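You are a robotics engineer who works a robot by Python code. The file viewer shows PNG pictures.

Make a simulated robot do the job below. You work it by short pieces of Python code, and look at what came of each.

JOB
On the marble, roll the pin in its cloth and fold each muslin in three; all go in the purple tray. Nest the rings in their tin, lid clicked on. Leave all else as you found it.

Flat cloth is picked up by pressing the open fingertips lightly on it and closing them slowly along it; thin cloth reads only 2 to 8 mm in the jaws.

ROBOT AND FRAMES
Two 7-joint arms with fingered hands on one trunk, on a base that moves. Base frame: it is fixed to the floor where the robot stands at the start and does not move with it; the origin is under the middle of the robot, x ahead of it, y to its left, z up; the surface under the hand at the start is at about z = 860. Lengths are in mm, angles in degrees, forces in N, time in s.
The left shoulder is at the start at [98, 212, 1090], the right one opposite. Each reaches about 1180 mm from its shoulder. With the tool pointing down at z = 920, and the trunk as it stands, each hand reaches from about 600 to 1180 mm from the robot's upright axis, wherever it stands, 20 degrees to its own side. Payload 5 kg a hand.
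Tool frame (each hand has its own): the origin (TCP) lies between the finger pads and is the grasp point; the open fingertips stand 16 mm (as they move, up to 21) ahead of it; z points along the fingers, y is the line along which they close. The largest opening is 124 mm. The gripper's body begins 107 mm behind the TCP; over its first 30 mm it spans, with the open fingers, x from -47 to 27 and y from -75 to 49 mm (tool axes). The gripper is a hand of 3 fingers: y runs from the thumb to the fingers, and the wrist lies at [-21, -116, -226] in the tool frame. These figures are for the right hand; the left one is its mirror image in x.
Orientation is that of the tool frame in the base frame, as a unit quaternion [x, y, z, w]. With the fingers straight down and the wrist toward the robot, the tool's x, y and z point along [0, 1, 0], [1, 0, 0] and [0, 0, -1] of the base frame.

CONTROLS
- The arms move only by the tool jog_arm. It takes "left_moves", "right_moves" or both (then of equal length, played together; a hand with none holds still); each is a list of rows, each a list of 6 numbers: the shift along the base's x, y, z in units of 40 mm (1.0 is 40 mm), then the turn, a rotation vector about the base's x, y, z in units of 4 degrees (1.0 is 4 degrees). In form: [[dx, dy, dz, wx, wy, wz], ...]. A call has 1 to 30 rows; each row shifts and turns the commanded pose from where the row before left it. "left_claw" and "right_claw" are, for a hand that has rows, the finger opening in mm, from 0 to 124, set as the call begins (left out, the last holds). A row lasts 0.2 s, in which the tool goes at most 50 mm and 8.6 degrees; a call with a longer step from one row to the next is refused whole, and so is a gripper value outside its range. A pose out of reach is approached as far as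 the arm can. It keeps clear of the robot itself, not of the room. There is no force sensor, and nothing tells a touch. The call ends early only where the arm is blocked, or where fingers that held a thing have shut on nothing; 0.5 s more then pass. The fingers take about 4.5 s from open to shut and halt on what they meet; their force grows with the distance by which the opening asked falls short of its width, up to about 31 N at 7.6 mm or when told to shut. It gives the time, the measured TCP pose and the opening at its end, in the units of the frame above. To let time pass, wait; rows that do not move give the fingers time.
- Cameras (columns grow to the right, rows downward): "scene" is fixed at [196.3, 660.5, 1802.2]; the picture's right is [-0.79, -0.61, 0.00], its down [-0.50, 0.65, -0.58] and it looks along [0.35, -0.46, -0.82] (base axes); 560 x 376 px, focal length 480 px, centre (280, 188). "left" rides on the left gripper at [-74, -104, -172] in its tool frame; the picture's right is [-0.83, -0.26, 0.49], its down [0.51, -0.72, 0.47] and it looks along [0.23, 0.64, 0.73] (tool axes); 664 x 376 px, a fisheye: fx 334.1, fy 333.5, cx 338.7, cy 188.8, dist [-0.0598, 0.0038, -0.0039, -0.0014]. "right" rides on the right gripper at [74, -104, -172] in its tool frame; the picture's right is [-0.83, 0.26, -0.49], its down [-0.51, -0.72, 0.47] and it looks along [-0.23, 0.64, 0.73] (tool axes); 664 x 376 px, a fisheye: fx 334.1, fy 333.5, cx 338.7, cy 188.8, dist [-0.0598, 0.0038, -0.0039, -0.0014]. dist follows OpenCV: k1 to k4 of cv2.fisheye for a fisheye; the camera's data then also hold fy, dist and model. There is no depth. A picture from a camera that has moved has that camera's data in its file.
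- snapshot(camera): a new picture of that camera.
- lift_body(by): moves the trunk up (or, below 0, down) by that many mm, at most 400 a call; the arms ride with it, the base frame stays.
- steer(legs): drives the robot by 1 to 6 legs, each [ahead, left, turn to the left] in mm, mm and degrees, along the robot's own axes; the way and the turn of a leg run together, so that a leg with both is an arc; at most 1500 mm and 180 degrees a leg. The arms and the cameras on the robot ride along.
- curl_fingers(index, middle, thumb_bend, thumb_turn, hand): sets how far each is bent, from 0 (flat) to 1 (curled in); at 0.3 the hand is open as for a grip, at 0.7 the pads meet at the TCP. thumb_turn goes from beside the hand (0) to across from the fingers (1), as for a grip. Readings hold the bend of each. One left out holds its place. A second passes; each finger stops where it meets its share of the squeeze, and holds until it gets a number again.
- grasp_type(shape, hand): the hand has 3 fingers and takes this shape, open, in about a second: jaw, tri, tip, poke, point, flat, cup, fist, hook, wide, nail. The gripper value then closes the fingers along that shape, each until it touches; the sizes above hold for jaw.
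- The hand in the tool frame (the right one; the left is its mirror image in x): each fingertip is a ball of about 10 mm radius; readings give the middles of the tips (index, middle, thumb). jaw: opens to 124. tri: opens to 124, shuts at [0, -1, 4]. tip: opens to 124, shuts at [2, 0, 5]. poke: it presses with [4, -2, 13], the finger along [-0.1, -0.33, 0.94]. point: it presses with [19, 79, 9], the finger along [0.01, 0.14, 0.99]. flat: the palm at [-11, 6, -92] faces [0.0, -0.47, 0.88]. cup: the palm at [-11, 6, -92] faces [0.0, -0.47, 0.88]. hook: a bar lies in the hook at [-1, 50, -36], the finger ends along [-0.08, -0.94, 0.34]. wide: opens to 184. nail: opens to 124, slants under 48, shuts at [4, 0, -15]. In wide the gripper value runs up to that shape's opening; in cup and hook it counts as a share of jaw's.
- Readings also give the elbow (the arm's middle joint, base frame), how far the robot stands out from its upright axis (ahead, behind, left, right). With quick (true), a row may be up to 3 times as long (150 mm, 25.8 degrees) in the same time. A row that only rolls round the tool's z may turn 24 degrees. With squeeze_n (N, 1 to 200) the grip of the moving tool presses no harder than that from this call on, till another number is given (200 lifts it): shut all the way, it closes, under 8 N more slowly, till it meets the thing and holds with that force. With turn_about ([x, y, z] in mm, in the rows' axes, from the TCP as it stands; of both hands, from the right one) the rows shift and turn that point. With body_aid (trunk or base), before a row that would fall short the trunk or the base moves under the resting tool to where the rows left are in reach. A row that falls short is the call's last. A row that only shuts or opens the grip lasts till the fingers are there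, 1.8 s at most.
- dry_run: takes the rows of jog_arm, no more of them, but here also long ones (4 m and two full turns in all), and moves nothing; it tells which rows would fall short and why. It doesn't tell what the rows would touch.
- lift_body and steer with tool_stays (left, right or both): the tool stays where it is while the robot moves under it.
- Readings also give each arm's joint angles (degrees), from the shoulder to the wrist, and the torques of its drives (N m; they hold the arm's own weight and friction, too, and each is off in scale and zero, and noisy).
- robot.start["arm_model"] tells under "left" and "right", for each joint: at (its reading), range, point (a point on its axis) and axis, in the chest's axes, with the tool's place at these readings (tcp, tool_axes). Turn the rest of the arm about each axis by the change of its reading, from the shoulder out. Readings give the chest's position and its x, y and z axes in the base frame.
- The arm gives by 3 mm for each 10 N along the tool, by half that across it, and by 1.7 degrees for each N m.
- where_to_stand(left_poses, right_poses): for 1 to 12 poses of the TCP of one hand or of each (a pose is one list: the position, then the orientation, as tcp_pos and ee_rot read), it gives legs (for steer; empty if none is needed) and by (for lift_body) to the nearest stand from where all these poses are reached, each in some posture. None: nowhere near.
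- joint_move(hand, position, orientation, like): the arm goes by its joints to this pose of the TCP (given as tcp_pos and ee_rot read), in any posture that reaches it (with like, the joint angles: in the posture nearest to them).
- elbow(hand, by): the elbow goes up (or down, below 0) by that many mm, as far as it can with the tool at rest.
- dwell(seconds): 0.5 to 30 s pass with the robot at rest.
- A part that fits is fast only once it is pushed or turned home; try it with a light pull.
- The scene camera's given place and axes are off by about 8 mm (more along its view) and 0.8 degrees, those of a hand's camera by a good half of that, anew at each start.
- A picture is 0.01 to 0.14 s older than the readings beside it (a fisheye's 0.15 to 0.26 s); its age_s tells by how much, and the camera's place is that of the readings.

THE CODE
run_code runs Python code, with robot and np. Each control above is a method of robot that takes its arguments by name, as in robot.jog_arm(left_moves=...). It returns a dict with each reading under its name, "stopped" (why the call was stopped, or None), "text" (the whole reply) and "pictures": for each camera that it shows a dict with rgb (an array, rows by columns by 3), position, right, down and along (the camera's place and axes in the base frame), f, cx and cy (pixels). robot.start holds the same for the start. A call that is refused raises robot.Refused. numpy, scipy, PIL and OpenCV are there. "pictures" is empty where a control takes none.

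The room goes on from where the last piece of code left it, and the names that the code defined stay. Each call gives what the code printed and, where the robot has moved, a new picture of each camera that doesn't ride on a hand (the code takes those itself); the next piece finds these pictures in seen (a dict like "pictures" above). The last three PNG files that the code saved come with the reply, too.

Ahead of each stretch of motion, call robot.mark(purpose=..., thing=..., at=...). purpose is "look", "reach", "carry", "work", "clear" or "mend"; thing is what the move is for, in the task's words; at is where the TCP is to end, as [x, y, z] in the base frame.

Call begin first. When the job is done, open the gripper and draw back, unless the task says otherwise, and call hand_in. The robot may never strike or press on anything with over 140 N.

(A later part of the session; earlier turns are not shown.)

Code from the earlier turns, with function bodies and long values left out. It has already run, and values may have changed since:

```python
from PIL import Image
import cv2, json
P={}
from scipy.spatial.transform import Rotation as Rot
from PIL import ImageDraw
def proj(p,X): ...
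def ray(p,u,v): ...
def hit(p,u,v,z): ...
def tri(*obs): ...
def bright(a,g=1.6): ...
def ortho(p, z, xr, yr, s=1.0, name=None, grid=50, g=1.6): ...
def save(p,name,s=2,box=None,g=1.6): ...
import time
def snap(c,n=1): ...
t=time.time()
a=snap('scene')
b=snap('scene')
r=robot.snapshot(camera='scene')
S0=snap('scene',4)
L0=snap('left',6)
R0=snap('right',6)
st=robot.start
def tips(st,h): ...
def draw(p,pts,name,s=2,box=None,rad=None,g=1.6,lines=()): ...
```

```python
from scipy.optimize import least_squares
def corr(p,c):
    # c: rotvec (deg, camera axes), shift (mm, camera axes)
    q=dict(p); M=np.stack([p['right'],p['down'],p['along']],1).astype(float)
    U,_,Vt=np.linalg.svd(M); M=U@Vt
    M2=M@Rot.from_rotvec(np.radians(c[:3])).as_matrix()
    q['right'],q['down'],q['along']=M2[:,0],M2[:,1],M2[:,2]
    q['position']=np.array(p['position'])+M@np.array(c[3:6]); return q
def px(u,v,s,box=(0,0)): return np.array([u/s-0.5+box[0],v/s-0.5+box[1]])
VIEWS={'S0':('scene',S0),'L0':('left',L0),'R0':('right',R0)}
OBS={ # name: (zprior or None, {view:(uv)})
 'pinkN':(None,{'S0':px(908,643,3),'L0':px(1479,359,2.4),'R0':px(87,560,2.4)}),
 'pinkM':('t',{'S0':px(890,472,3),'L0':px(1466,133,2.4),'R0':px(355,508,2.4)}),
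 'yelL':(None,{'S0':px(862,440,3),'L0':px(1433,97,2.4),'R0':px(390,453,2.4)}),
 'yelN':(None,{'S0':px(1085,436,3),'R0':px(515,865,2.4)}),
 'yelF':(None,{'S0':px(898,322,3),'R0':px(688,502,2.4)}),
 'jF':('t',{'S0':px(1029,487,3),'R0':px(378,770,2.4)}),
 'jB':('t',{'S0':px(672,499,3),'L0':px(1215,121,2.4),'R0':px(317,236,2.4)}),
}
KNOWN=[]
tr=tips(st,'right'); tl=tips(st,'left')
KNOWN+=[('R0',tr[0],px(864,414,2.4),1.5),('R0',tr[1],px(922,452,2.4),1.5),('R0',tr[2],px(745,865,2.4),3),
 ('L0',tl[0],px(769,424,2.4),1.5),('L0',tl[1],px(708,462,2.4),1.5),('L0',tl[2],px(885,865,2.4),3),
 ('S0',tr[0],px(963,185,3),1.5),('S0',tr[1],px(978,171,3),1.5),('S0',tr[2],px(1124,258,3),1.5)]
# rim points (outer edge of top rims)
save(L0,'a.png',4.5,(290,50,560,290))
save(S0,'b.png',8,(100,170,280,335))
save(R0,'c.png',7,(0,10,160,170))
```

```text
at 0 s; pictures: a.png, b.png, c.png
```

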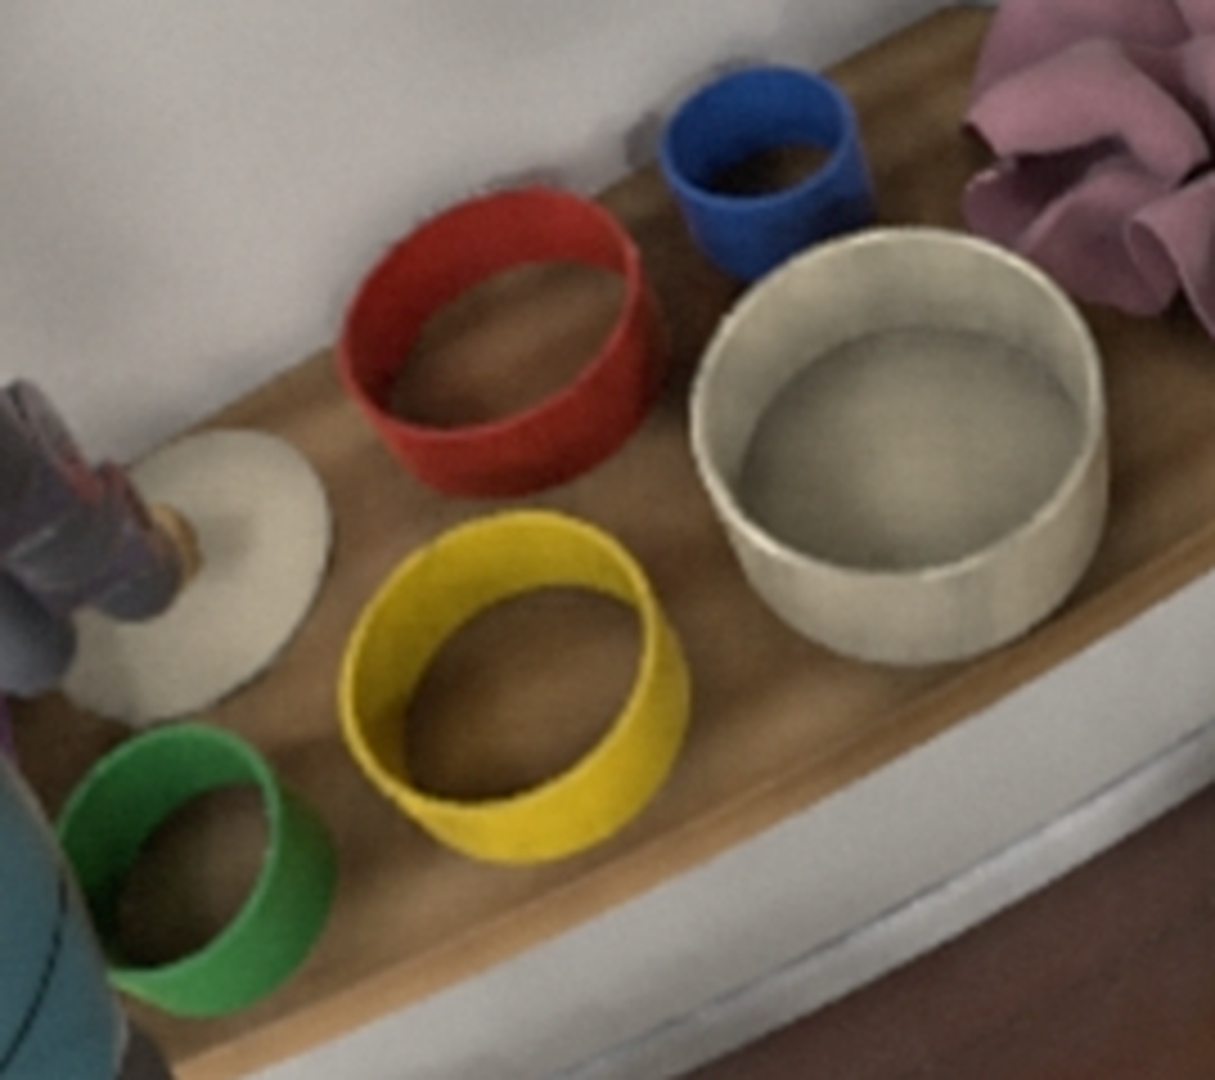

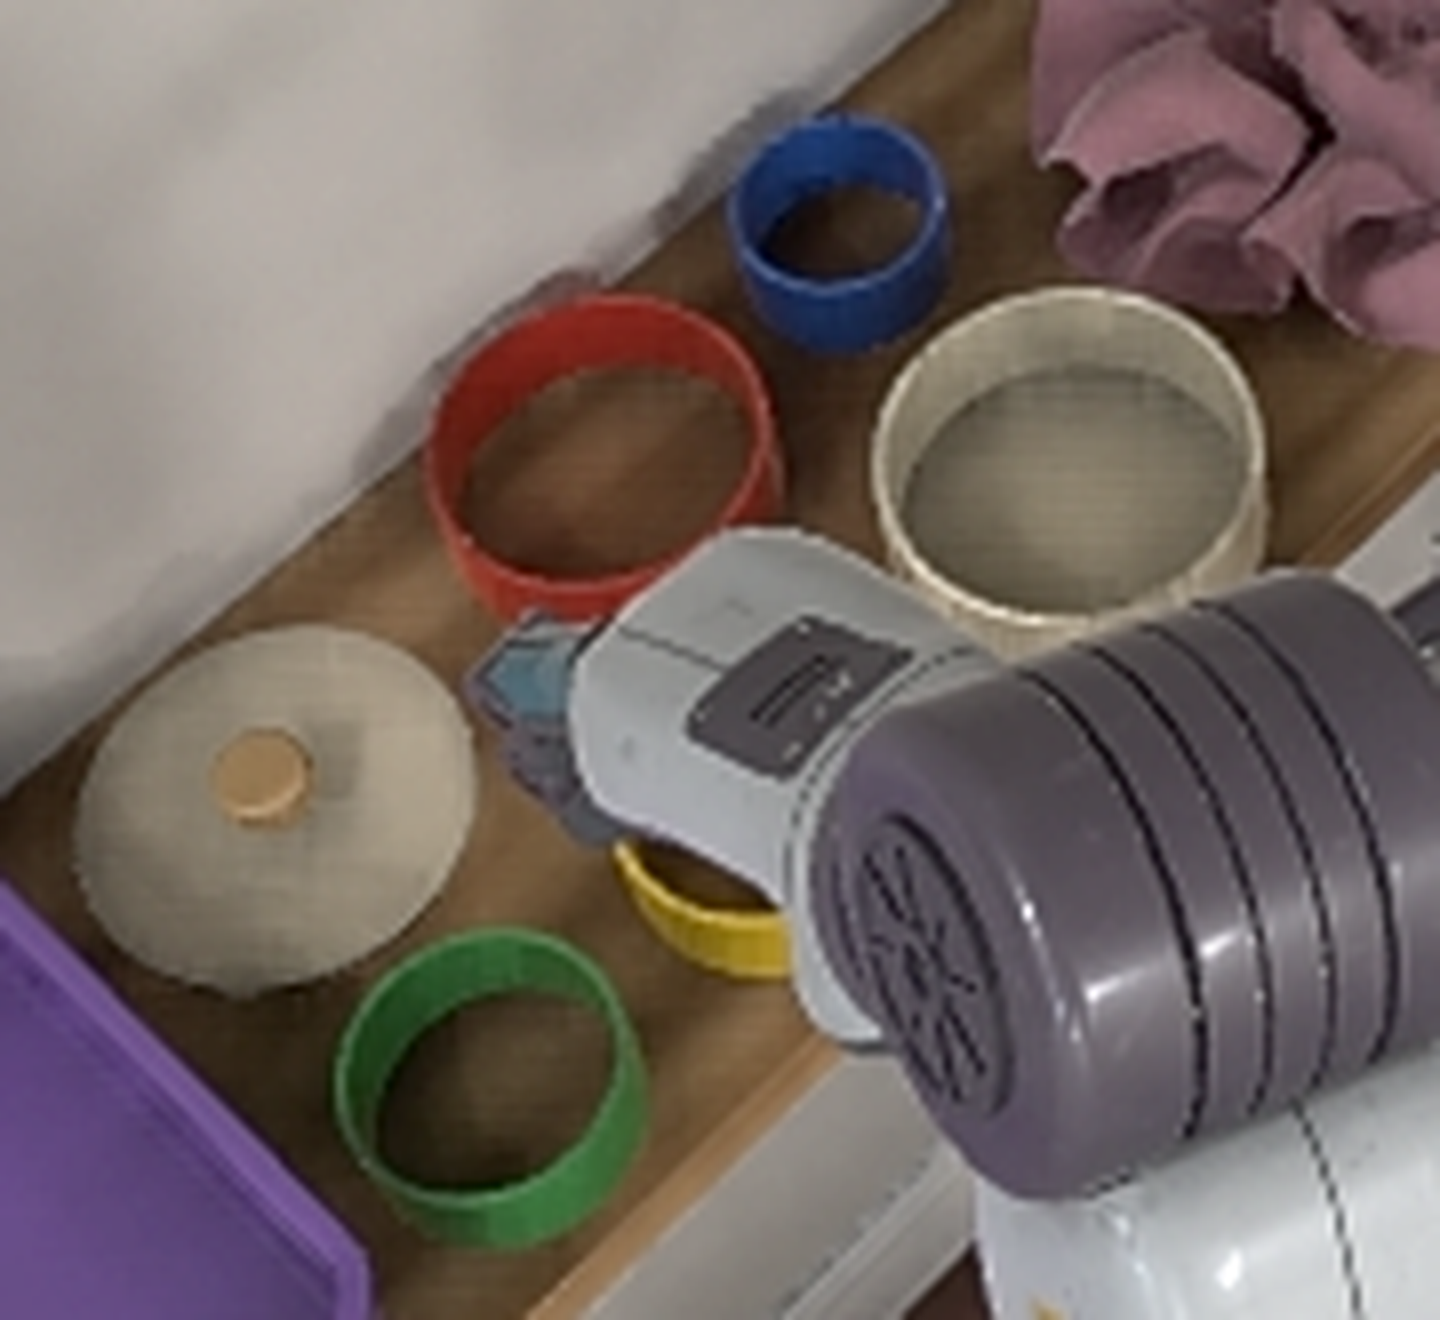

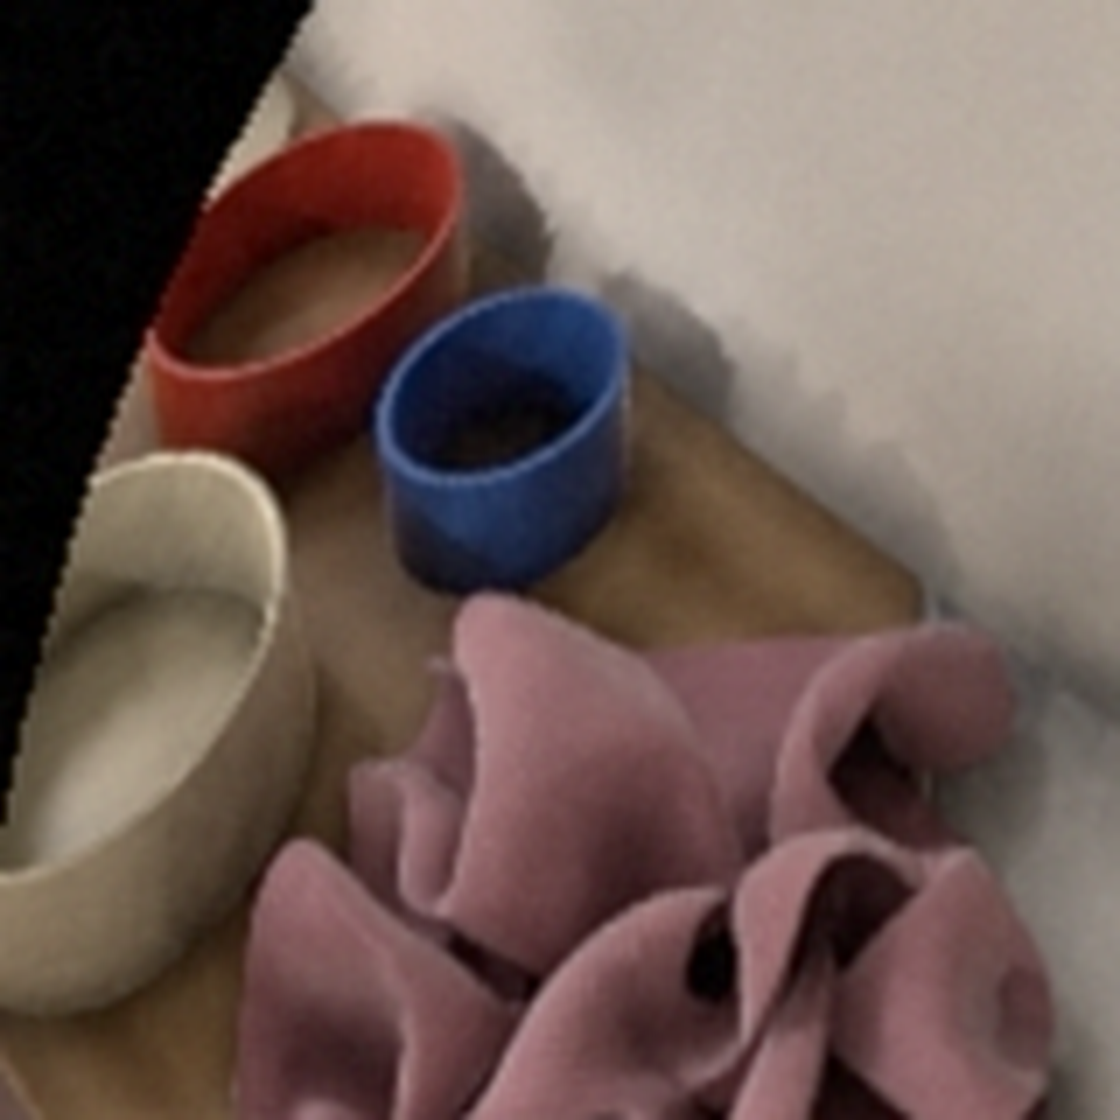

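```python
def pl(l,s,box): return [px(u,v,s,box) for u,v in l]
bL=(290,50); bS=(100,170); bR=(0,10)
CIRC={
'blue':{'top':{'L0':pl([(660,150),(700,90),(770,65),(835,85),(856,125),(830,178),(750,208),(690,195)],4.5,bL),
 'S0':pl([(728,210),(760,148),(840,114),(915,140),(946,200),(915,258),(830,292),(755,268)],8,bS),
 'R0':pl([(376,425),(410,350),(480,300),(555,285),(610,305),(628,345),(600,410),(540,465),(460,487),(400,470)],7,bR)},
 'bot':{'L0':pl([(875,205),(730,270)],4.5,bL),'S0':pl([(840,353),(920,312)],8,bS),'R0':pl([(470,595),(550,575),(615,515)],7,bR)}},
'red':{'top':{'L0':pl([(338,350),(380,260),(450,210),(530,188),(605,210),(640,265),(605,360),(540,410),(440,438),(370,415)],4.5,bL),
 'S0':pl([(425,465),(465,370),(540,315),(620,294),(710,320),(770,400),(760,480),(580,590),(470,550)],8,bS),
 'R0':pl([(152,335),(210,205),(300,140),(385,120),(445,140),(464,190),(425,265),(340,335),(240,378),(175,375)],7,bR)},
 'bot':{'L0':pl([(490,497),(580,460),(650,390)],4.5,bL)}},
'tin':{'top':{'L0':pl([(692,420),(730,315),(810,250),(910,226),(1010,250),(1080,320),(1104,410),(1070,495),(990,558),(900,580),(790,560),(720,500)],4.5,bL),
 'S0':pl([(872,465),(905,370),(980,308),(1070,285),(1170,310),(1240,380),(1266,460),(1235,540),(1150,605),(1060,625),(960,600),(900,545)],8,bS),
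 'R0':pl([(100,472),(200,450),(260,480),(286,550),(270,640),(200,750),(100,845),(10,882)],7,bR)},
 'bot':{'L0':pl([(920,664),(1030,625),(1095,545),(810,635)],4.5,bL),'R0':pl([(60,1015),(170,970),(315,700)],7,bR)}},
'yellow':{'top':{'L0':pl([(339,690),(365,610),(440,540),(530,510),(610,540),(655,610),(645,695),(570,775),(470,812),(390,790)],4.5,bL)},
 'bot':{'L0':pl([(520,864),(610,830),(680,745)],4.5,bL),'S0':pl([(760,978),(680,950)],8,bS)}},
'green':{'top':{'L0':pl([(58,830),(110,760),(190,723),(250,745),(280,820),(255,905),(150,975)],4.5,bL),
 'S0':pl([(334,1085),(365,1000),(430,945),(500,927),(580,955),(628,1030),(605,1125),(540,1185),(460,1205),(375,1175)],8,bS)},
 'bot':{'L0':pl([(210,1016),(290,975),(335,880)],4.5,bL),'S0':pl([(500,1249),(600,1200),(648,1110)],8,bS)}},
'lid':{'top':{'L0':pl([(250,430),(310,465),(332,530),(300,615),(230,690),(150,722),(90,712),(190,437)],4.5,bL),
 'S0':pl([(76,850),(110,740),(200,655),(310,624),(410,655),(470,740),(465,835),(400,925),(300,985),(230,995),(130,950)],8,bS)},'bot':{}},
}
CINIT={'blue':[710,290,29,40],'red':[700,390,45,40],'tin':[595,310,53,50],'yellow':[595,435,40,40],'green':[595,535,34,40],'lid':[705,510,52,10]}
def BA(verbose=True,zprior=(860,5)):
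    cams=['scene','left','right']; vn=list(VIEWS); pn=list(OBS); cn=list(CIRC)
    x0=list(np.zeros(18))+list(np.zeros(6*len(vn)))+[zprior[0]]
    for n in pn:
        o=OBS[n][1]
        x0+=list(tri(*[(VIEWS[v][1],*uv) for v,uv in o.items()])[0])
    for n in cn: x0+=CINIT[n]
    def unpack(x):
        C={c:x[6*i:6*i+6] for i,c in enumerate(cams)}; k=18
        Vd={v:x[k+6*i:k+6*i+6] for i,v in enumerate(vn)}; k+=6*len(vn)
        zt=x[k]; k+=1
        Pt={n:x[k+3*i:k+3*i+3] for i,n in enumerate(pn)}; k+=3*len(pn)
        Cc={n:x[k+4*i:k+4*i+4] for i,n in enumerate(cn)}
        return C,Vd,zt,Pt,Cc
    def res(x):
        C,Vd,zt,Pt,Cc=unpack(x); r=[]
        r+=list(C['scene']/np.array([.7,.7,.7,6,6,10]))
        for c in cams[1:]: r+=list(C[c]/np.array([.4,.4,.4,3.5,3.5,5]))
        V={};V0={}
        for v in vn:
            c,p=VIEWS[v]
            sg=np.array([.001]*6) if c=='scene' else np.array([.2,.2,.2,2,2,2])
            r+=list(Vd[v]/sg); V[v]=corr(p,C[c]+Vd[v]); V0[v]=corr(p,C[c])
        r.append((zt-zprior[0])/zprior[1])
        for n in pn:
            zp,o=OBS[n]
            if zp=='t': r.append((Pt[n][2]-zt)/2)
            for v,uv in o.items(): r+=list((proj(V[v],Pt[n])-uv)/0.8)
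        for v,X,uv,sg in KNOWN: r+=list((proj(V0[v],X)-uv)/sg)
        for n in cn:
            cx,cy,R,h=Cc[n]
            for key,z in(('top',zt+h),('bot',zt)):
                for v,l in CIRC[n][key].items():
                    for uv in l:
                        X=hit(V[v],*uv,z); D=np.linalg.norm(X-V[v]['position'])
                        r.append((np.hypot(X[0]-cx,X[1]-cy)-R)/(D/V[v]['f']*0.7))
        return np.array(r)
    s=least_squares(res,np.array(x0,float),loss='soft_l1')
    C,Vd,zt,Pt,Cc=unpack(s.x)
    if verbose:
        print('cost',s.cost,len(s.fun),'zt',zt)
        for c in C: print(c,C[c].round(2))
        for c in Vd: print(c,Vd[c].round(2))
        for n in Pt: print(n,Pt[n].round(1))
        for n in Cc: print(n,Cc[n].round(1))
    return C,Vd,zt,Pt,Cc
CAL,Vd,ZT,Pt,Cc=BA()
def cal(p,c): return corr(p,CAL[c])
ortho(cal(S0,'scene'),ZT,(100,900),(-750,850),1,'o1.png')
```

```text
cost 42.17794397287554 255 zt 861.0595379470841
scene [-0.69  0.06 -0.45 -4.45  1.31 -8.68]
left [ 0.13  0.08  0.14  1.87  0.22 -2.76]
right [-0.   -0.41 -0.46 -0.1   3.1   2.13]
S0 [-0.  0. -0. -0.  0. -0.]
L0 [ 0.11 -0.05  0.01 -0.49 -2.18 -0.5 ]
R0 [-0.02 -0.15 -0.1  -0.93  1.68  0.52]
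pinkN [510.6 167.8 849.9]
pinkM [615.   52.7 867.9]
yelL [644.3  51.5 878.4]
yelN [508.7 -83.5 863.5]
yelF [711.  -86.9 871.6]
jF [517.4 -13.6 859.8]
jB [738.5 179.  860.7]
blue [704.5 287.8  30.6  31.2]
red [703.9 385.6  46.4  29.7]
tin [594.6 312.3  52.8  40. ]
yellow [595.9 431.4  41.   32.8]
green [597.9 530.8  35.6  31.3]
lid [705.9 509.3  52.6   3.4]
at 0 s; pictures: o1.png
```

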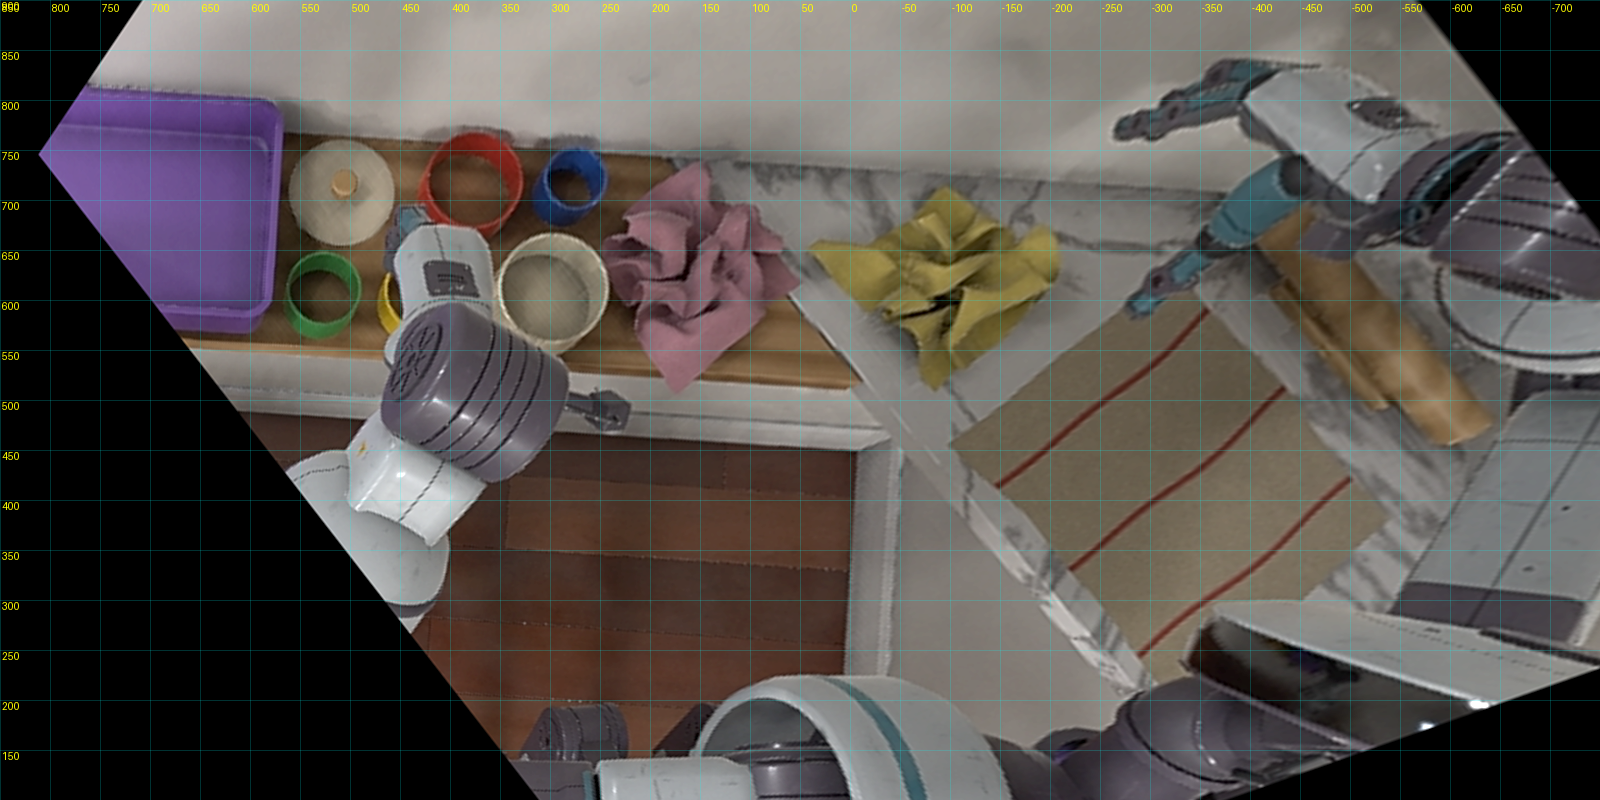

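```python
Sc=cal(S0,'scene')
for uv in [(1098,530),(1335,685),(860,780),(525,1125)]:
    print(uv,hit(Sc,*px(*uv,3),0).round())
ang=-48.35
N=np.array([np.cos(np.radians(ang)),np.sin(np.radians(ang)),0]); T=np.array([-N[1],N[0],0]); Z=np.array([0,0,1.])
def W(u,v,z=0): return u*N+v*T+z*Z
def UV(X): X=np.array(X,float); return np.array([X@N,X@T,X[2]]).round(1)
def orthoM(p,z,ur,vr,s=1.0,name=None,grid=50,g=1.6,marks=()):
    us=np.arange(ur[1],ur[0],-1/s); vs=np.arange(vr[1],vr[0],-1/s)
    UU,VV=np.meshgrid(us,vs,indexing='ij')
    X=UU[...,None]*N+VV[...,None]*T+z*Z
    uv=proj(p,X).astype(np.float32)
    im=cv2.remap(p['rgb'],uv[...,0],uv[...,1],cv2.INTER_CUBIC)
    im=Image.fromarray(bright(im,g))
    d=ImageDraw.Draw(im,'RGBA')
    if grid:
        for x in range(int(np.ceil(ur[0]/grid))*grid,int(ur[1])+1,grid):
            r=(ur[1]-x)*s; d.line([(0,r),(im.width,r)],fill=(0,255,255,50)); d.text((2,r),str(x),fill=(255,255,0,255))
        for y in range(int(np.ceil(vr[0]/grid))*grid,int(vr[1])+1,grid):
            c=(vr[1]-y)*s; d.line([(c,0),(c,im.height)],fill=(0,255,255,50)); d.text((c+2,2),str(y),fill=(255,255,0,255))
    for m in marks:
        c=(vr[1]-m[1])*s; r=(ur[1]-m[0])*s; d.ellipse([c-4,r-4,c+4,r+4],outline=(0,255,0,255))
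    if name: im.save(name)
    return im
orthoM(Sc,ZT,(200,1050),(-300,800),1.4,'o1.png')
orthoM(cal(R0,'right'),ZT,(200,1050),(-100,800),1.5,'o2.png')
```

```text
(1098, 530) [ 678. -622.    0.]
(1335, 685) [ 261. -596.   -0.]
(860, 780) [711. -55.   0.]
(525, 1125) [752. 556.   0.]
at 0 s; pictures: o1.png, o2.png
```

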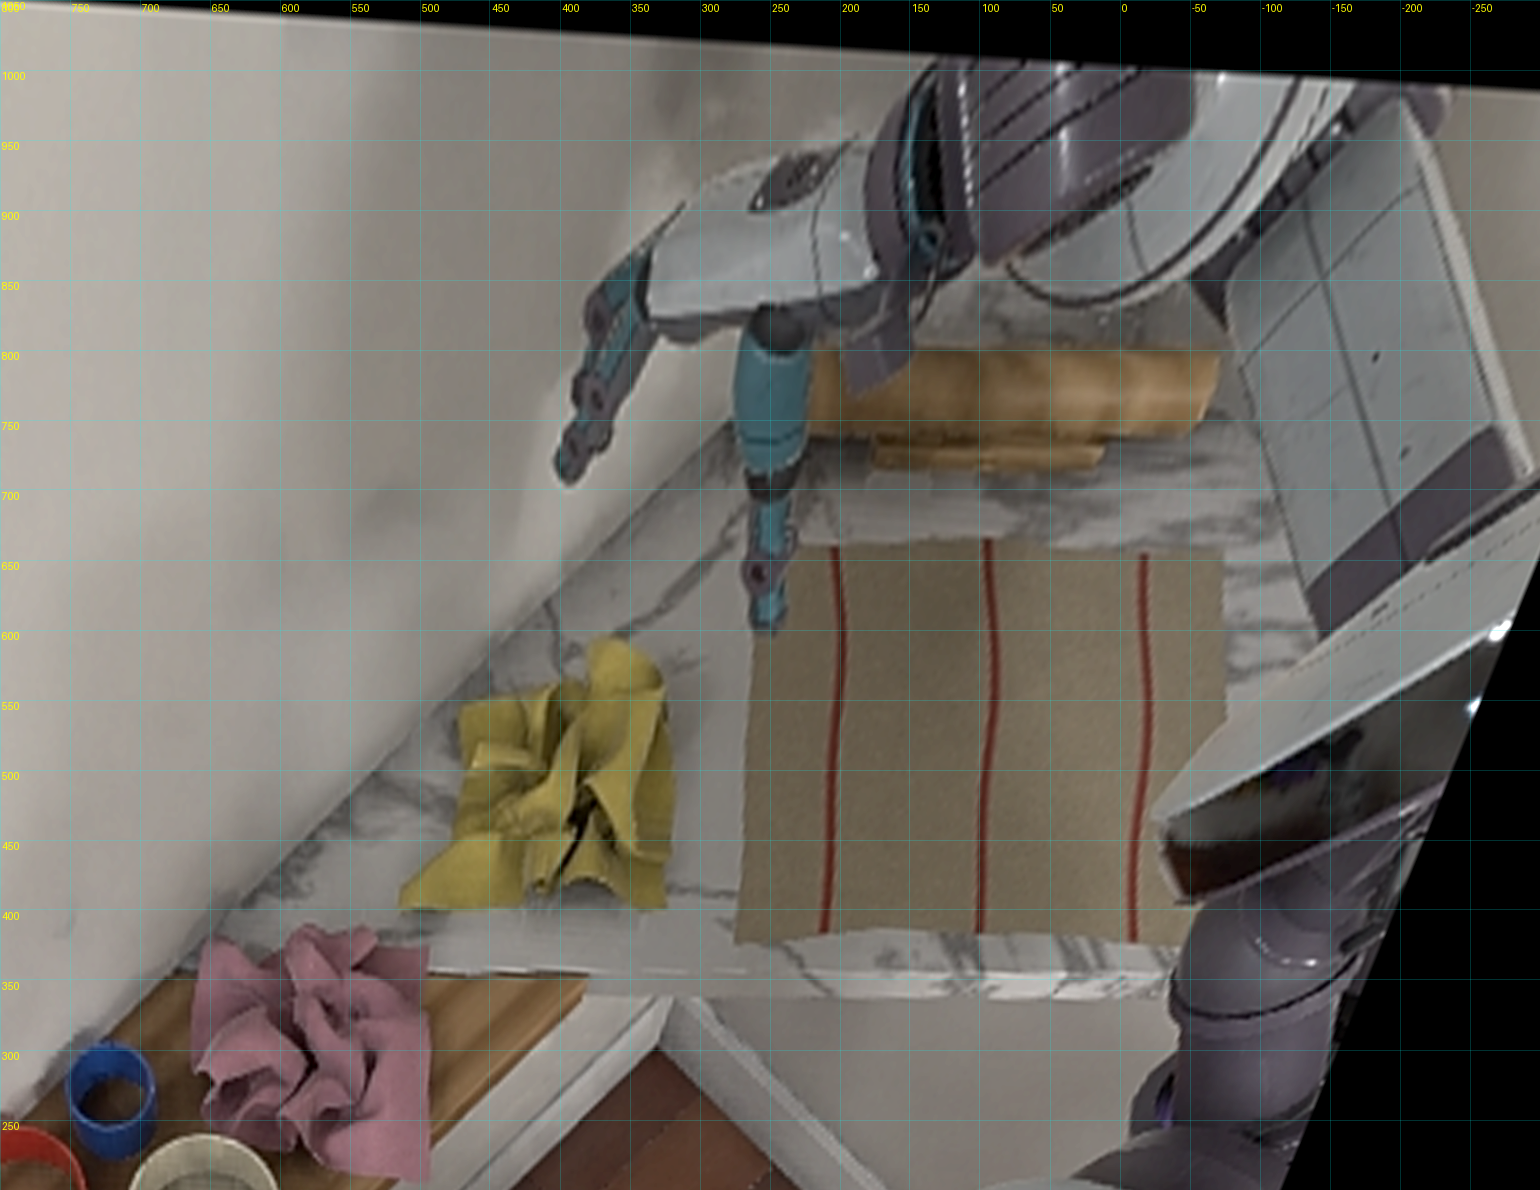

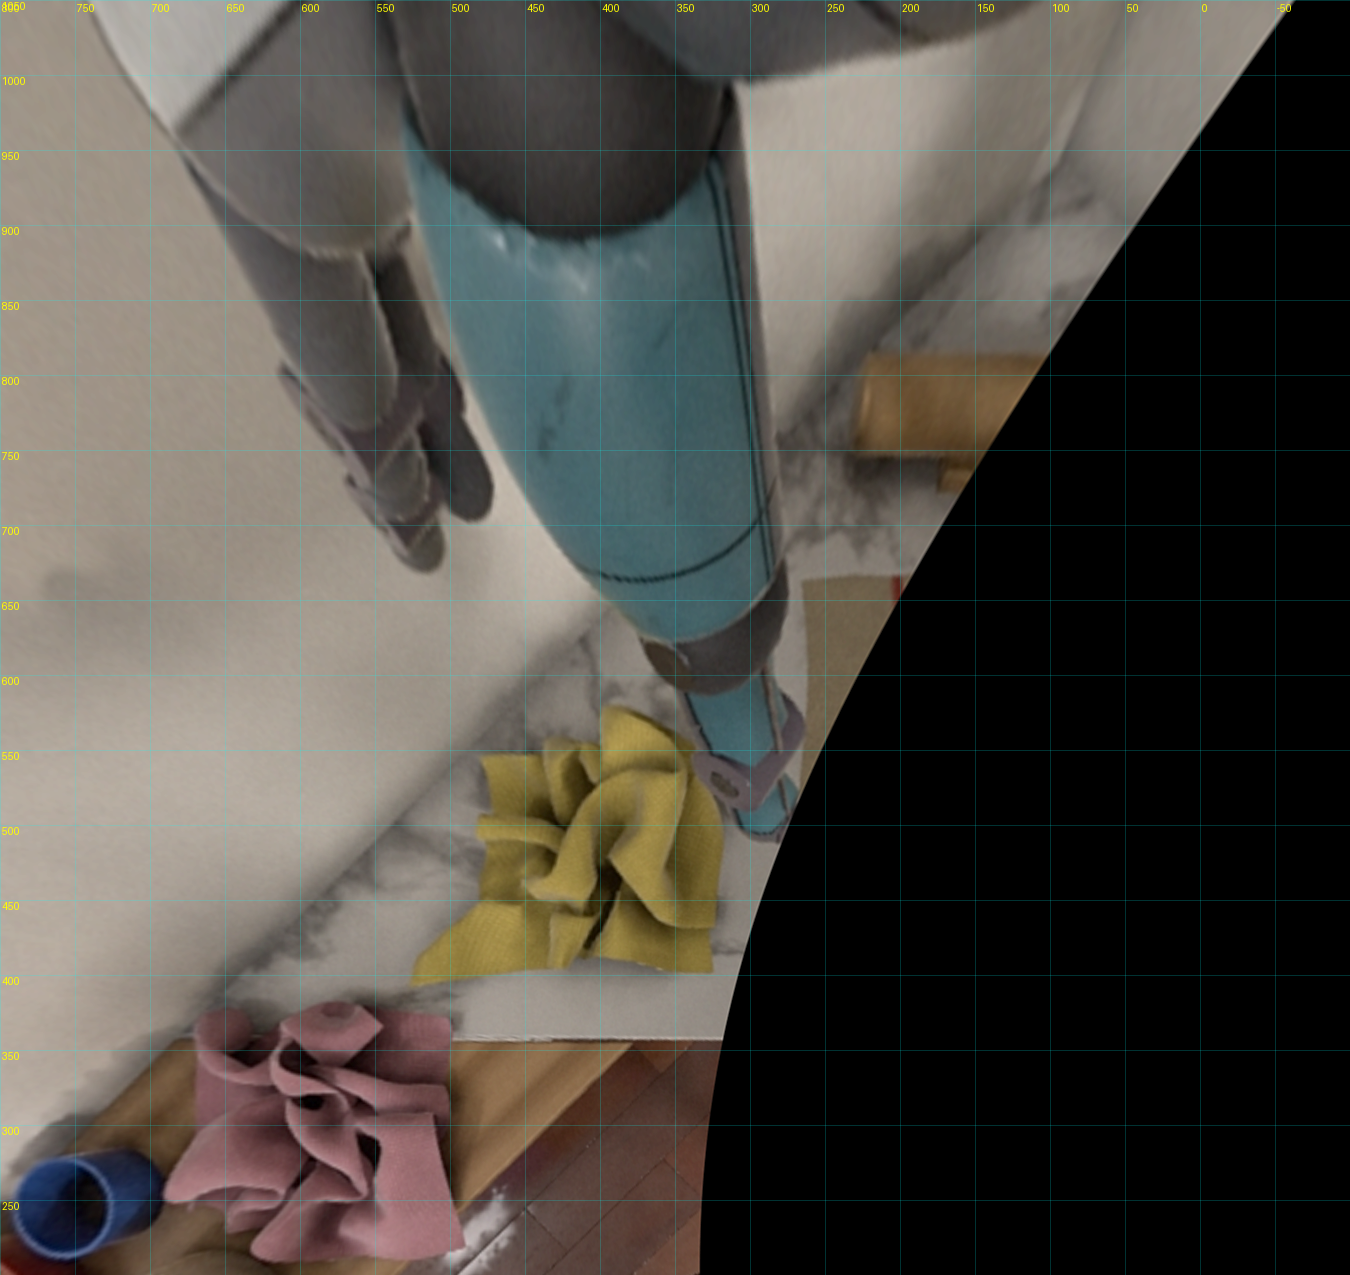

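```python
AM=robot.start['arm_model']
def fk(h,q,full=False):
    m=AM[h]; R=np.eye(3); t=np.zeros(3); pts=[]; axs=[]
    for i in range(7):
        a=np.array(m['axis'][i]); a=a/np.linalg.norm(a); p=np.array(m['point'][i])
        pts.append(R@p+t); axs.append(R@a)
        Ri=Rot.from_rotvec(a*np.radians(q[i]-m['at'][i])).as_matrix()
        t=R@(p-Ri@p)+t; R=R@Ri
    tcp=R@np.array(m['tcp'])+t; Rt=R@np.array(m['tool_axes']).T
    return (tcp,Rt,np.array(pts),np.array(axs)) if full else (tcp,Rt)
def chest(r): return np.array(r['chest position']),np.array(r['chest axes']).T
cp,cR=chest(st)
for h in('left','right'):
    tcp,Rt,pts,axs=fk(h,st[h+'_joint angles'],True)
    print(h,(cR@tcp+cp).round(1)); print((cR@Rt).round(3)); print((pts@cR.T+cp).round())
def ori(yaw=0,pitch=0,roll=0,base=None):
    # yaw: heading of tool y (deg, relative to marble normal); pitch>0: fingers tip forward (away from the wrist); roll about heading
    R0=np.array([[0,1,0],[1,0,0],[0,0,-1.]]).T
    b=ang if base is None else base
    return (Rot.from_euler('z',b+yaw,degrees=True)*Rot.from_euler('x',roll,degrees=True)*Rot.from_euler('y',-pitch,degrees=True)).as_matrix()@R0
def pose(X,R): return [float(a) for a in X]+[float(a) for a in Rot.from_matrix(R).as_quat()]
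Lp=[pose(W(390,200,876),ori()),pose(W(520,200,930),ori()),pose(W(745,98,890),ori()),pose([670,770,900],ori(45))]
Rp=[pose(W(390,0,876),ori()),pose(W(520,0,930),ori()),pose(W(650,0,876),ori())]
r=robot.where_to_stand(left_poses=Lp,right_poses=Rp); print(r['text'])
r=robot.where_to_stand(left_poses=Lp[:3],right_poses=Rp); print(r['text'])
r=robot.dry_run(left_moves=[[0,0,-1,0,0,0],[3,0,0,0,0,0]]); print(r)
```

```text
left [ 493.1  476.3 1017. ]
[[ 0.004  1.    -0.   ]
 [ 1.    -0.004  0.007]
 [ 0.007 -0.    -1.   ]]
[[  98.  128. 1090.]
 [  98.  212. 1090.]
 [  91.  346. 1039.]
 [ 101.  668.  942.]
 [ 202.  634. 1042.]
 [ 377.  497. 1243.]
 [ 410.  497. 1199.]]
right [ 593.4 -108.1 1045. ]
[[ 0.005  1.     0.004]
 [ 1.    -0.005  0.001]
 [ 0.001  0.004 -1.   ]]
[[  98. -128. 1090.]
 [  98. -212. 1090.]
 [ 203. -308. 1071.]
 [ 470. -511. 1046.]
 [ 495. -391. 1124.]
 [ 477. -129. 1270.]
 [ 510. -129. 1226.]]
legs: [[-75.0, 75.0, 0.0], [0.0, 0.0, -30.0]]
by: 200.0
legs: [[-225.0, -225.0, 0.0]]
by: 0.0
{'stopped': None, 'text': 'every row is in reach\nleft fingertips at the last pose, as now bent (base frame): [[684.0, 467.0, 973.0], [684.0, 492.0, 972.0], [541.0, 477.0, 975.0]]', 'every row is in reach': '', 'left fingertips at the last pose, as now bent (base frame)': [[684.0, 467.0, 973.0], [684.0, 492.0, 972.0], [541.0, 477.0, 975.0]], 'pictures': {}}
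at 0 s; pictures: scene
```

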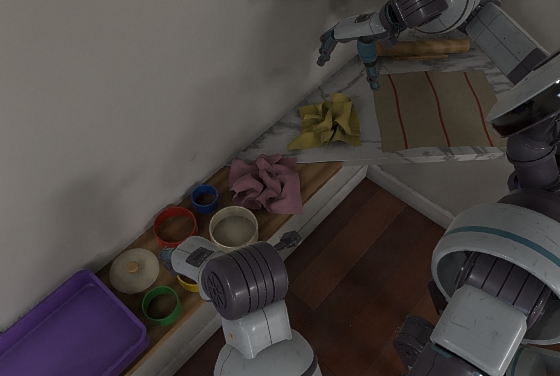

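```python
def ik(h,X,Rd,cp,cR,q0,iters=60,wnull=0.0):
    m=AM[h]; lo=np.array(m['range'])[:,0]; hi=np.array(m['range'])[:,1]
    Xc=cR.T@(np.array(X)-cp); Rc=cR.T@Rd; q=np.array(q0,float)
    for it in range(iters):
        tcp,Rt,pts,axs=fk(h,q,True)
        e=np.r_[(Xc-tcp)/300,Rot.from_matrix(Rc@Rt.T).as_rotvec()]
        J=np.vstack([np.cross(axs,tcp-pts).T/300,axs.T])
        free=np.ones(7)
        for k in range(3):
            Jf=J*free
            dq=Jf.T@np.linalg.solve(Jf@Jf.T+1e-4*np.eye(6),e)
            bad=((q>=hi-1e-6)&(dq>0))|((q<=lo+1e-6)&(dq<0))
            if not bad.any(): break
            free[bad]=0
        n=np.abs(dq).max()
        if n>0.3: dq*=0.3/n
        q=np.clip(q+np.degrees(dq),lo,hi)
        if np.linalg.norm(e)<1e-4: break
    return q,np.linalg.norm(e[:3])*300+np.degrees(np.linalg.norm(e[3:]))*3
def manifold(h,X,Rd,cp,cR,q0,step=4,n=60):
    # walk the self-motion both ways from a solution
    m=AM[h]; lo=np.array(m['range'])[:,0]; hi=np.array(m['range'])[:,1]
    q,e=ik(h,X,Rd,cp,cR,q0)
    if e>1: return []
    out=[q]
    for sgn in(1,-1):
        qq=q.copy(); prev=None
        for i in range(n):
            tcp,Rt,pts,axs=fk(h,qq,True)
            J=np.vstack([np.cross(axs,tcp-pts).T/300,axs.T]); nv=np.linalg.svd(J)[2][-1]
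            if prev is None: nv=nv*sgn*np.sign(nv[np.argmax(np.abs(nv))])
            elif nv@prev<0: nv=-nv
            prev=nv; qn=qq+nv*step
            if (qn>hi).any() or (qn<lo).any(): break
            qq,e=ik(h,X,Rd,cp,cR,qn,10)
            if e>1: break
            out=out+[qq] if sgn>0 else [qq]+out
    return out
def elb(h,q,cp,cR): return cR@fk(h,q,True)[2][3]+cp
def mkchest(bx,by,hd,cx,cz,pitch):
    Rz=Rot.from_euler('z',hd,degrees=True).as_matrix()
    return np.array([bx,by,0])+Rz@np.array([cx,0,cz]), Rz@Rot.from_euler('y',pitch,degrees=True).as_matrix()
def walld(X):
    u,v,_=UV(X); return min((1033-u-v)/1.414,(837-u+v)/1.414)
def report(h,X,Rd,c,q0=None):
    q0=st[h+'_joint angles'] if q0 is None else q0
    ms=manifold(h,X,Rd,*c,q0)
    if not ms: return 'no'
    lo=np.array(AM[h]['range'])[:,0]; hi=np.array(AM[h]['range'])[:,1]
    mg=[np.minimum(q-lo,hi-q).min() for q in ms]; b=ms[int(np.argmax(mg))]
    E=[elb(h,q,*c) for q in ms]; eb=elb(h,b,*c)
    return 'margin %.0f q %s elbow %s wall %.0f | ez %.0f..%.0f wall %.0f..%.0f'%(max(mg),b.round(),UV(eb).round(),walld(eb),min(e[2] for e in E),max(e[2] for e in E),min(walld(e) for e in E),max(walld(e) for e in E))
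for ub in(-200,-280):
  for cz,pt,cx in((1102,36,82),(1300,25,60)):
    b=W(ub,98); c=mkchest(b[0],b[1],ang,cx,cz,pt); print('ub',ub,'cz',cz)
    for nm,X,R in[('edge',W(340,220,900),ori()),('hang',W(340,220,1130),ori()),('mid',W(520,200,930),ori()),('pin',W(745,98,890),ori()),('flat',W(620,160,900),ori(0,30)),('tray',[670,770,900],ori(45)),('red',[704,385,890],ori(45))]:
        print('  ',nm,report('left',X,R,c))
```

```text
ub -200 cz 1102
   edge no
   hang margin 10 q [ 23. 137.  47. 134. 103. -62.  77.] elbow [   7.  618. 1442.] wall 289 | ez 1156..1496 wall 108..370
   mid margin 14 q [-47. 133.  91. 121.  61. -83.  76.] elbow [ 248.  635. 1132.] wall 106 | ez 1031..1373 wall 104..199
   pin no
   flat margin 9 q [-55. 138.  85. 119.  19. -77.  90.] elbow [ 278.  603. 1078.] wall 108 | ez 1024..1255 wall 108..145
   tray margin 35 q [-31.  34. 100. 100.  78. -78.  -6.] elbow [-451.  607.  948.] wall 620 | ez 785..1160 wall 410..661
   red margin 13 q [   2.   48.   69.  131.   51. -101.   34.] elbow [-260.  685.  837.] wall 430 | ez 753..1149 wall 388..482
ub -200 cz 1300
   edge margin 5 q [  23.  -16.   -4.  139.  -15. -100.   -9.] elbow [-100.  178.  831.] wall 675 | ez 813..1432 wall 118..703
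   hang margin 1 q [ -5. 144.  36. 143.  67. -52. 106.] elbow [ 104.  575. 1621.] wall 250 | ez 1301..1634 wall 120..262
   mid margin 8 q [-56. 139.  61. 116.  45. -62.  92.] elbow [ 258.  600. 1333.] wall 124 | ez 1283..1423 wall 120..149
   pin no
   flat margin 36 q [ 62.  31. -54. 108.  -9. -66.  64.] elbow [148. 534. 964.] wall 248 | ez 836..1390 wall 134..632
   tray margin 43 q [-21.  27.  84.  97.  62. -72. -15.] elbow [-415.  562. 1008.] wall 627 | ez 893..1423 wall 132..659
   red margin 19 q [ 80.  -2.  93. 125. -22. -94. -68.] elbow [ 268.  326. 1012.] wall 311 | ez 827..1452 wall 170..532
ub -280 cz 1102
   edge margin 8 q [ -8. 139.  43. 136.  63. -58. 100.] elbow [  98.  606. 1344.] wall 233 | ez 1036..1397 wall 162..271
   hang margin 18 q [-21. 129.  90. 125.  86. -89.  74.] elbow [  95.  657. 1272.] wall 199 | ez 1114..1484 wall 163..380
   mid margin 10 q [-48. 137.  91. 109.  61. -78.  69.] elbow [ 191.  609. 1129.] wall 165 | ez 1029..1329 wall 164..230
   pin no
   flat margin 6 q [-60. 141.  91. 107.  19. -70.  83.] elbow [ 213.  580. 1050.] wall 170 | ez 1024..1209 wall 169..190
   tray margin 37 q [-29.  40.  96. 101.  74. -78.   2.] elbow [-498.  642.  950.] wall 629 | ez 778..1163 wall 419..666
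   red margin 18 q [  1.  58.  61. 126.  50. -96.  43.] elbow [-300.  731.  894.] wall 426 | ez 756..1128 wall 387..450
ub -280 cz 1300
   edge margin 15 q [  40.   22.  -24.  129.   10. -100.   32.] elbow [-51. 473. 867.] wall 432 | ez 824..1442 wall 174..713
   hang margin 11 q [-23. 135.  52. 133.  68. -63.  92.] elbow [  79.  628. 1516.] wall 231 | ez 1298..1607 wall 175..293
   mid margin 5 q [-61. 142.  68. 103.  49. -59.  82.] elbow [ 194.  581. 1307.] wall 183 | ez 1282..1382 wall 181..199
   pin no
   flat margin 48 q [ 65.  26. -51.  96.  -7. -60.  59.] elbow [102. 495. 970.] wall 308 | ez 863..1379 wall 199..644
   tray margin 44 q [-22.  32.  77.  98.  59. -69.  -6.] elbow [-478.  595. 1023.] wall 648 | ez 889..1461 wall 178..665
   red margin 24 q [117.   2. 115. 120. -38. -65. -95.] elbow [ 276.  357. 1291.] wall 283 | ez 836..1431 wall 249..521
at 0 s; pictures: none, as the robot has not moved
```

```python
qn=[55,25,-35,110,0,-70,45]
for ub in(-200,-280):
  for cz,pt,cx in((1102,36,82),(1250,28,60),(1380,15,20)):
    b=W(ub,98); c=mkchest(b[0],b[1],ang,cx,cz,pt); print('ub',ub,'cz',cz)
    for nm,X,R in[('edge',W(340,220,900),ori()),('hang',W(340,220,1130),ori()),('mid',W(520,200,930),ori()),('pin',W(745,98,890),ori()),('flat',W(620,160,900),ori(0,30)),('tray',[670,770,900],ori(45)),('red',[704,385,890],ori(45))]:
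        print('  ',nm,report('left',X,R,c,qn))
print(manifold('left',st['left_tcp_pos'],Rot.from_quat(st['left_ee_rot']).as_matrix(),cp,cR,st['left_joint angles'],step=10).__len__())
for h in('left','right'):
  for q in manifold(h,st[h+'_tcp_pos'],Rot.from_quat(st[h+'_ee_rot']).as_matrix(),cp,cR,st[h+'_joint angles'],step=10): print(h,q.round(),elb(h,q,cp,cR).round())
```

```text
ub -200 cz 1102
   edge no
   hang margin 10 q [ 143.   50.  -65.  134.   87. -105.   81.] elbow [ 210.  657. 1202.] wall 118 | ez 1150..1306 wall 108..165
   mid margin 23 q [118.  45. -72. 121.  56. -92.  70.] elbow [ 257.  626. 1052.] wall 106 | ez 854..1343 wall 104..182
   pin margin 42 q [128.  23. -90.  79.  60. -71.  61.] elbow [ 352.  465. 1104.] wall 153 | ez 839..1329 wall 153..445
   flat margin 25 q [ 66.   4. -20. 119.  -9. -83.  19.] elbow [168. 327. 694.] wall 380 | ez 685..1353 wall 108..558
   tray margin 35 q [-29.  34. 100. 100.  76. -80.  -7.] elbow [-444.  609.  936.] wall 614 | ez 785..1164 wall 413..661
   red margin 13 q [   3.   47.   69.  131.   50. -102.   33.] elbow [-256.  684.  832.] wall 428 | ez 750..1142 wall 386..481
ub -200 cz 1250
   edge margin 2 q [  32.  -19.   -3.  142.  -18. -107.  -13.] elbow [-54. 153. 792.] wall 661 | ez 769..1434 wall 119..675
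   hang margin 2 q [ 102.   47.  -53.  142.   64. -111.   78.] elbow [ 216.  643. 1168.] wall 124 | ez 1142..1494 wall 119..197
   mid margin 27 q [ 88.  42. -64. 117.  38. -88.  64.] elbow [ 209.  609. 1065.] wall 152 | ez 825..1467 wall 119..573
   pin margin 44 q [108.  21. -89.  72.  50. -64.  61.] elbow [ 331.  444. 1162.] wall 182 | ez 936..1372 wall 180..481
   flat margin 33 q [ 63.  28. -47. 111.  -7. -70.  55.] elbow [148. 514. 901.] wall 263 | ez 794..1379 wall 130..623
   tray margin 41 q [-25.  30.  87.  99.  66. -73. -11.] elbow [-438.  577.  998.] wall 632 | ez 859..1243 wall 152..661
   red margin 16 q [ 85.  -0.  89. 128. -27. -98. -68.] elbow [281. 342. 983.] wall 290 | ez 787..1242 wall 214..507
ub -200 cz 1380
   edge margin 15 q [ 11.  -6.  -6. 129.  -9. -88.   1.] elbow [-156.  252.  898.] wall 662 | ez 895..1447 wall 147..745
   hang margin 5 q [  60.   41.  -42.  139.   37. -110.   62.] elbow [ 122.  606. 1126.] wall 215 | ez 1075..1656 wall 147..251
   mid margin 38 q [ 65.  39. -66. 106.  28. -76.  62.] elbow [ 151.  584. 1135.] wall 211 | ez 934..1494 wall 154..629
   pin margin 36 q [ 86.  13. -89.  54.  46. -52.  56.] elbow [ 289.  382. 1223.] wall 256 | ez 1071..1374 wall 250..503
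   flat margin 49 q [ 56.  31. -64.  95. -13. -58.  75.] elbow [ 130.  526. 1061.] wall 266 | ez 921..1395 wall 178..655
   tray margin 44 q [-22.  26.  78.  93.  54. -70. -18.] elbow [-404.  549. 1038.] wall 628 | ez 954..1303 wall 185..659
   red margin 26 q [ 20.   4.  60. 118.   7. -88. -14.] elbow [-105.  375.  903.] wall 539 | ez 903..1323 wall 271..565
ub -280 cz 1102
   edge margin 8 q [  97.   46.  -51.  136.   49. -106.   68.] elbow [138. 632. 936.] wall 186 | ez 857..1319 wall 162..222
   hang margin 19 q [149.  50. -78. 125.  83. -96.  74.] elbow [ 123.  654. 1229.] wall 181 | ez 1110..1309 wall 163..218
   mid margin 35 q [131.  43. -88. 109.  61. -79.  68.] elbow [ 192.  609. 1123.] wall 164 | ez 805..1370 wall 164..314
   pin margin 38 q [128.  15. -91.  60.  64. -65.  50.] elbow [ 289.  403. 1107.] wall 242 | ez 906..1271 wall 242..471
   flat margin 37 q [ 77.  14. -29. 107.  -1. -78.  33.] elbow [150. 411. 759.] wall 334 | ez 715..1338 wall 169..580
   tray margin 36 q [-30.  40.  96. 101.  74. -77.   2.] elbow [-499.  642.  951.] wall 629 | ez 778..1164 wall 420..666
   red margin 18 q [  2.  57.  61. 126.  50. -96.  43.] elbow [-298.  730.  890.] wall 425 | ez 753..1124 wall 386..450
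ub -280 cz 1250
   edge margin 13 q [  57.   35.  -37.  131.   23. -102.   50.] elbow [ 22. 566. 903.] wall 315 | ez 785..1440 wall 175..690
   hang margin 13 q [ 109.   49.  -62.  131.   62. -101.   72.] elbow [ 136.  648. 1203.] wall 176 | ez 1101..1511 wall 175..260
   mid margin 39 q [103.  41. -81. 105.  45. -76.  66.] elbow [ 170.  597. 1146.] wall 188 | ez 856..1452 wall 180..593
   pin margin 35 q [109.  12. -89.  51.  56. -57.  49.] elbow [ 268.  371. 1167.] wall 279 | ez 1013..1310 wall 278..495
   flat margin 45 q [ 68.  24. -45.  99.  -5. -63.  51.] elbow [103. 478. 911.] wall 320 | ez 822..1369 wall 194..634
   tray margin 42 q [-24.  35.  81. 100.  63. -71.  -2.] elbow [-493.  612. 1006.] wall 646 | ez 855..1253 wall 184..665
   red margin 22 q [120.  -1. 108. 122. -43. -69. -90.] elbow [ 277.  338. 1244.] wall 296 | ez 799..1244 wall 296..492
ub -280 cz 1380
   edge margin 25 q [ 22.   3. -11. 119.  -3. -88.  12.] elbow [-149.  331.  904.] wall 602 | ez 903..1457 wall 205..752
   hang margin 16 q [ 71.  44. -53. 128.  42. -99.  63.] elbow [  72.  624. 1191.] wall 238 | ez 1028..1643 wall 202..360
   mid margin 51 q [ 84.  37. -88.  93.  39. -63.  68.] elbow [ 139.  567. 1234.] wall 231 | ez 966..1479 wall 219..636
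   pin no
   flat margin 52 q [ 77.  29. -90.  82.  -6. -53.  93.] elbow [ 144.  512. 1172.] wall 266 | ez 951..1384 wall 248..657
   tray margin 46 q [-19.  30.  72.  94.  50. -69. -11.] elbow [-454.  575. 1037.] wall 645 | ez 953..1301 wall 228..665
   red margin 33 q [  7.  23.  39. 111.  15. -82.  16.] elbow [-274.  518.  944.] wall 558 | ez 912..1340 wall 345..562
16
left [-62.  73. 120. 134.  89. -72.  30.] [  -8.  679. 1123.]
left [-54.  74. 114. 134.  88. -75.  30.] [-1.000e+00  6.810e+02  1.106e+03]
left [-47.  75. 108. 134.  88. -77.  30.] [   6.  683. 1090.]
left [-39.  75. 102. 134.  87. -79.  30.] [  13.  684. 1075.]
left [-32.  76.  95. 134.  86. -81.  30.] [  19.  684. 1062.]
left [-24.  76.  89. 134.  86. -83.  30.] [  26.  685. 1049.]
left [-17.  76.  83. 134.  85. -85.  30.] [  34.  684. 1036.]
left [ -9.  75.  77. 134.  84. -87.  29.] [  42.  684. 1023.]
left [ -2.  75.  70. 134.  84. -89.  29.] [  50.  682. 1009.]
left [  6.  74.  64. 134.  83. -92.  29.] [ 60. 681. 995.]
left [ 13.  73.  59. 134.  82. -94.  28.] [ 71. 678. 979.]
left [ 20.  71.  53. 134.  81. -97.  28.] [ 85. 674. 961.]
left [  28.   69.   48.  134.   80. -101.   27.] [101. 668. 942.]
left [  35.   66.   43.  134.   78. -105.   27.] [121. 660. 920.]
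left [  42.   63.   39.  134.   76. -109.   26.] [146. 649. 897.]
left [  48.   59.   36.  134.   74. -114.   24.] [174. 633. 874.]
right [ 168.   50. -108.  134.   82.  -77.   85.] [ 355. -554. 1306.]
right [ 162.   51. -102.  134.   81.  -82.   84.] [ 370. -559. 1279.]
right [156.  51. -95. 134.  79. -86.  84.] [ 383. -562. 1251.]
right [150.  51. -88. 134.  78. -90.  83.] [ 397. -563. 1224.]
right [144.  51. -82. 134.  77. -94.  82.] [ 409. -561. 1196.]
right [138.  50. -75. 134.  75. -98.  81.] [ 422. -557. 1168.]
right [ 132.   49.  -68.  134.   73. -102.   80.] [ 434. -550. 1139.]
right [ 126.   47.  -62.  134.   72. -106.   78.] [ 446. -541. 1109.]
right [ 121.   45.  -56.  134.   70. -110.   77.] [ 458. -528. 1079.]
right [ 116.   42.  -50.  134.   67. -115.   75.] [ 470. -512. 1047.]
at 0 s; pictures: none, as the robot has not moved
```

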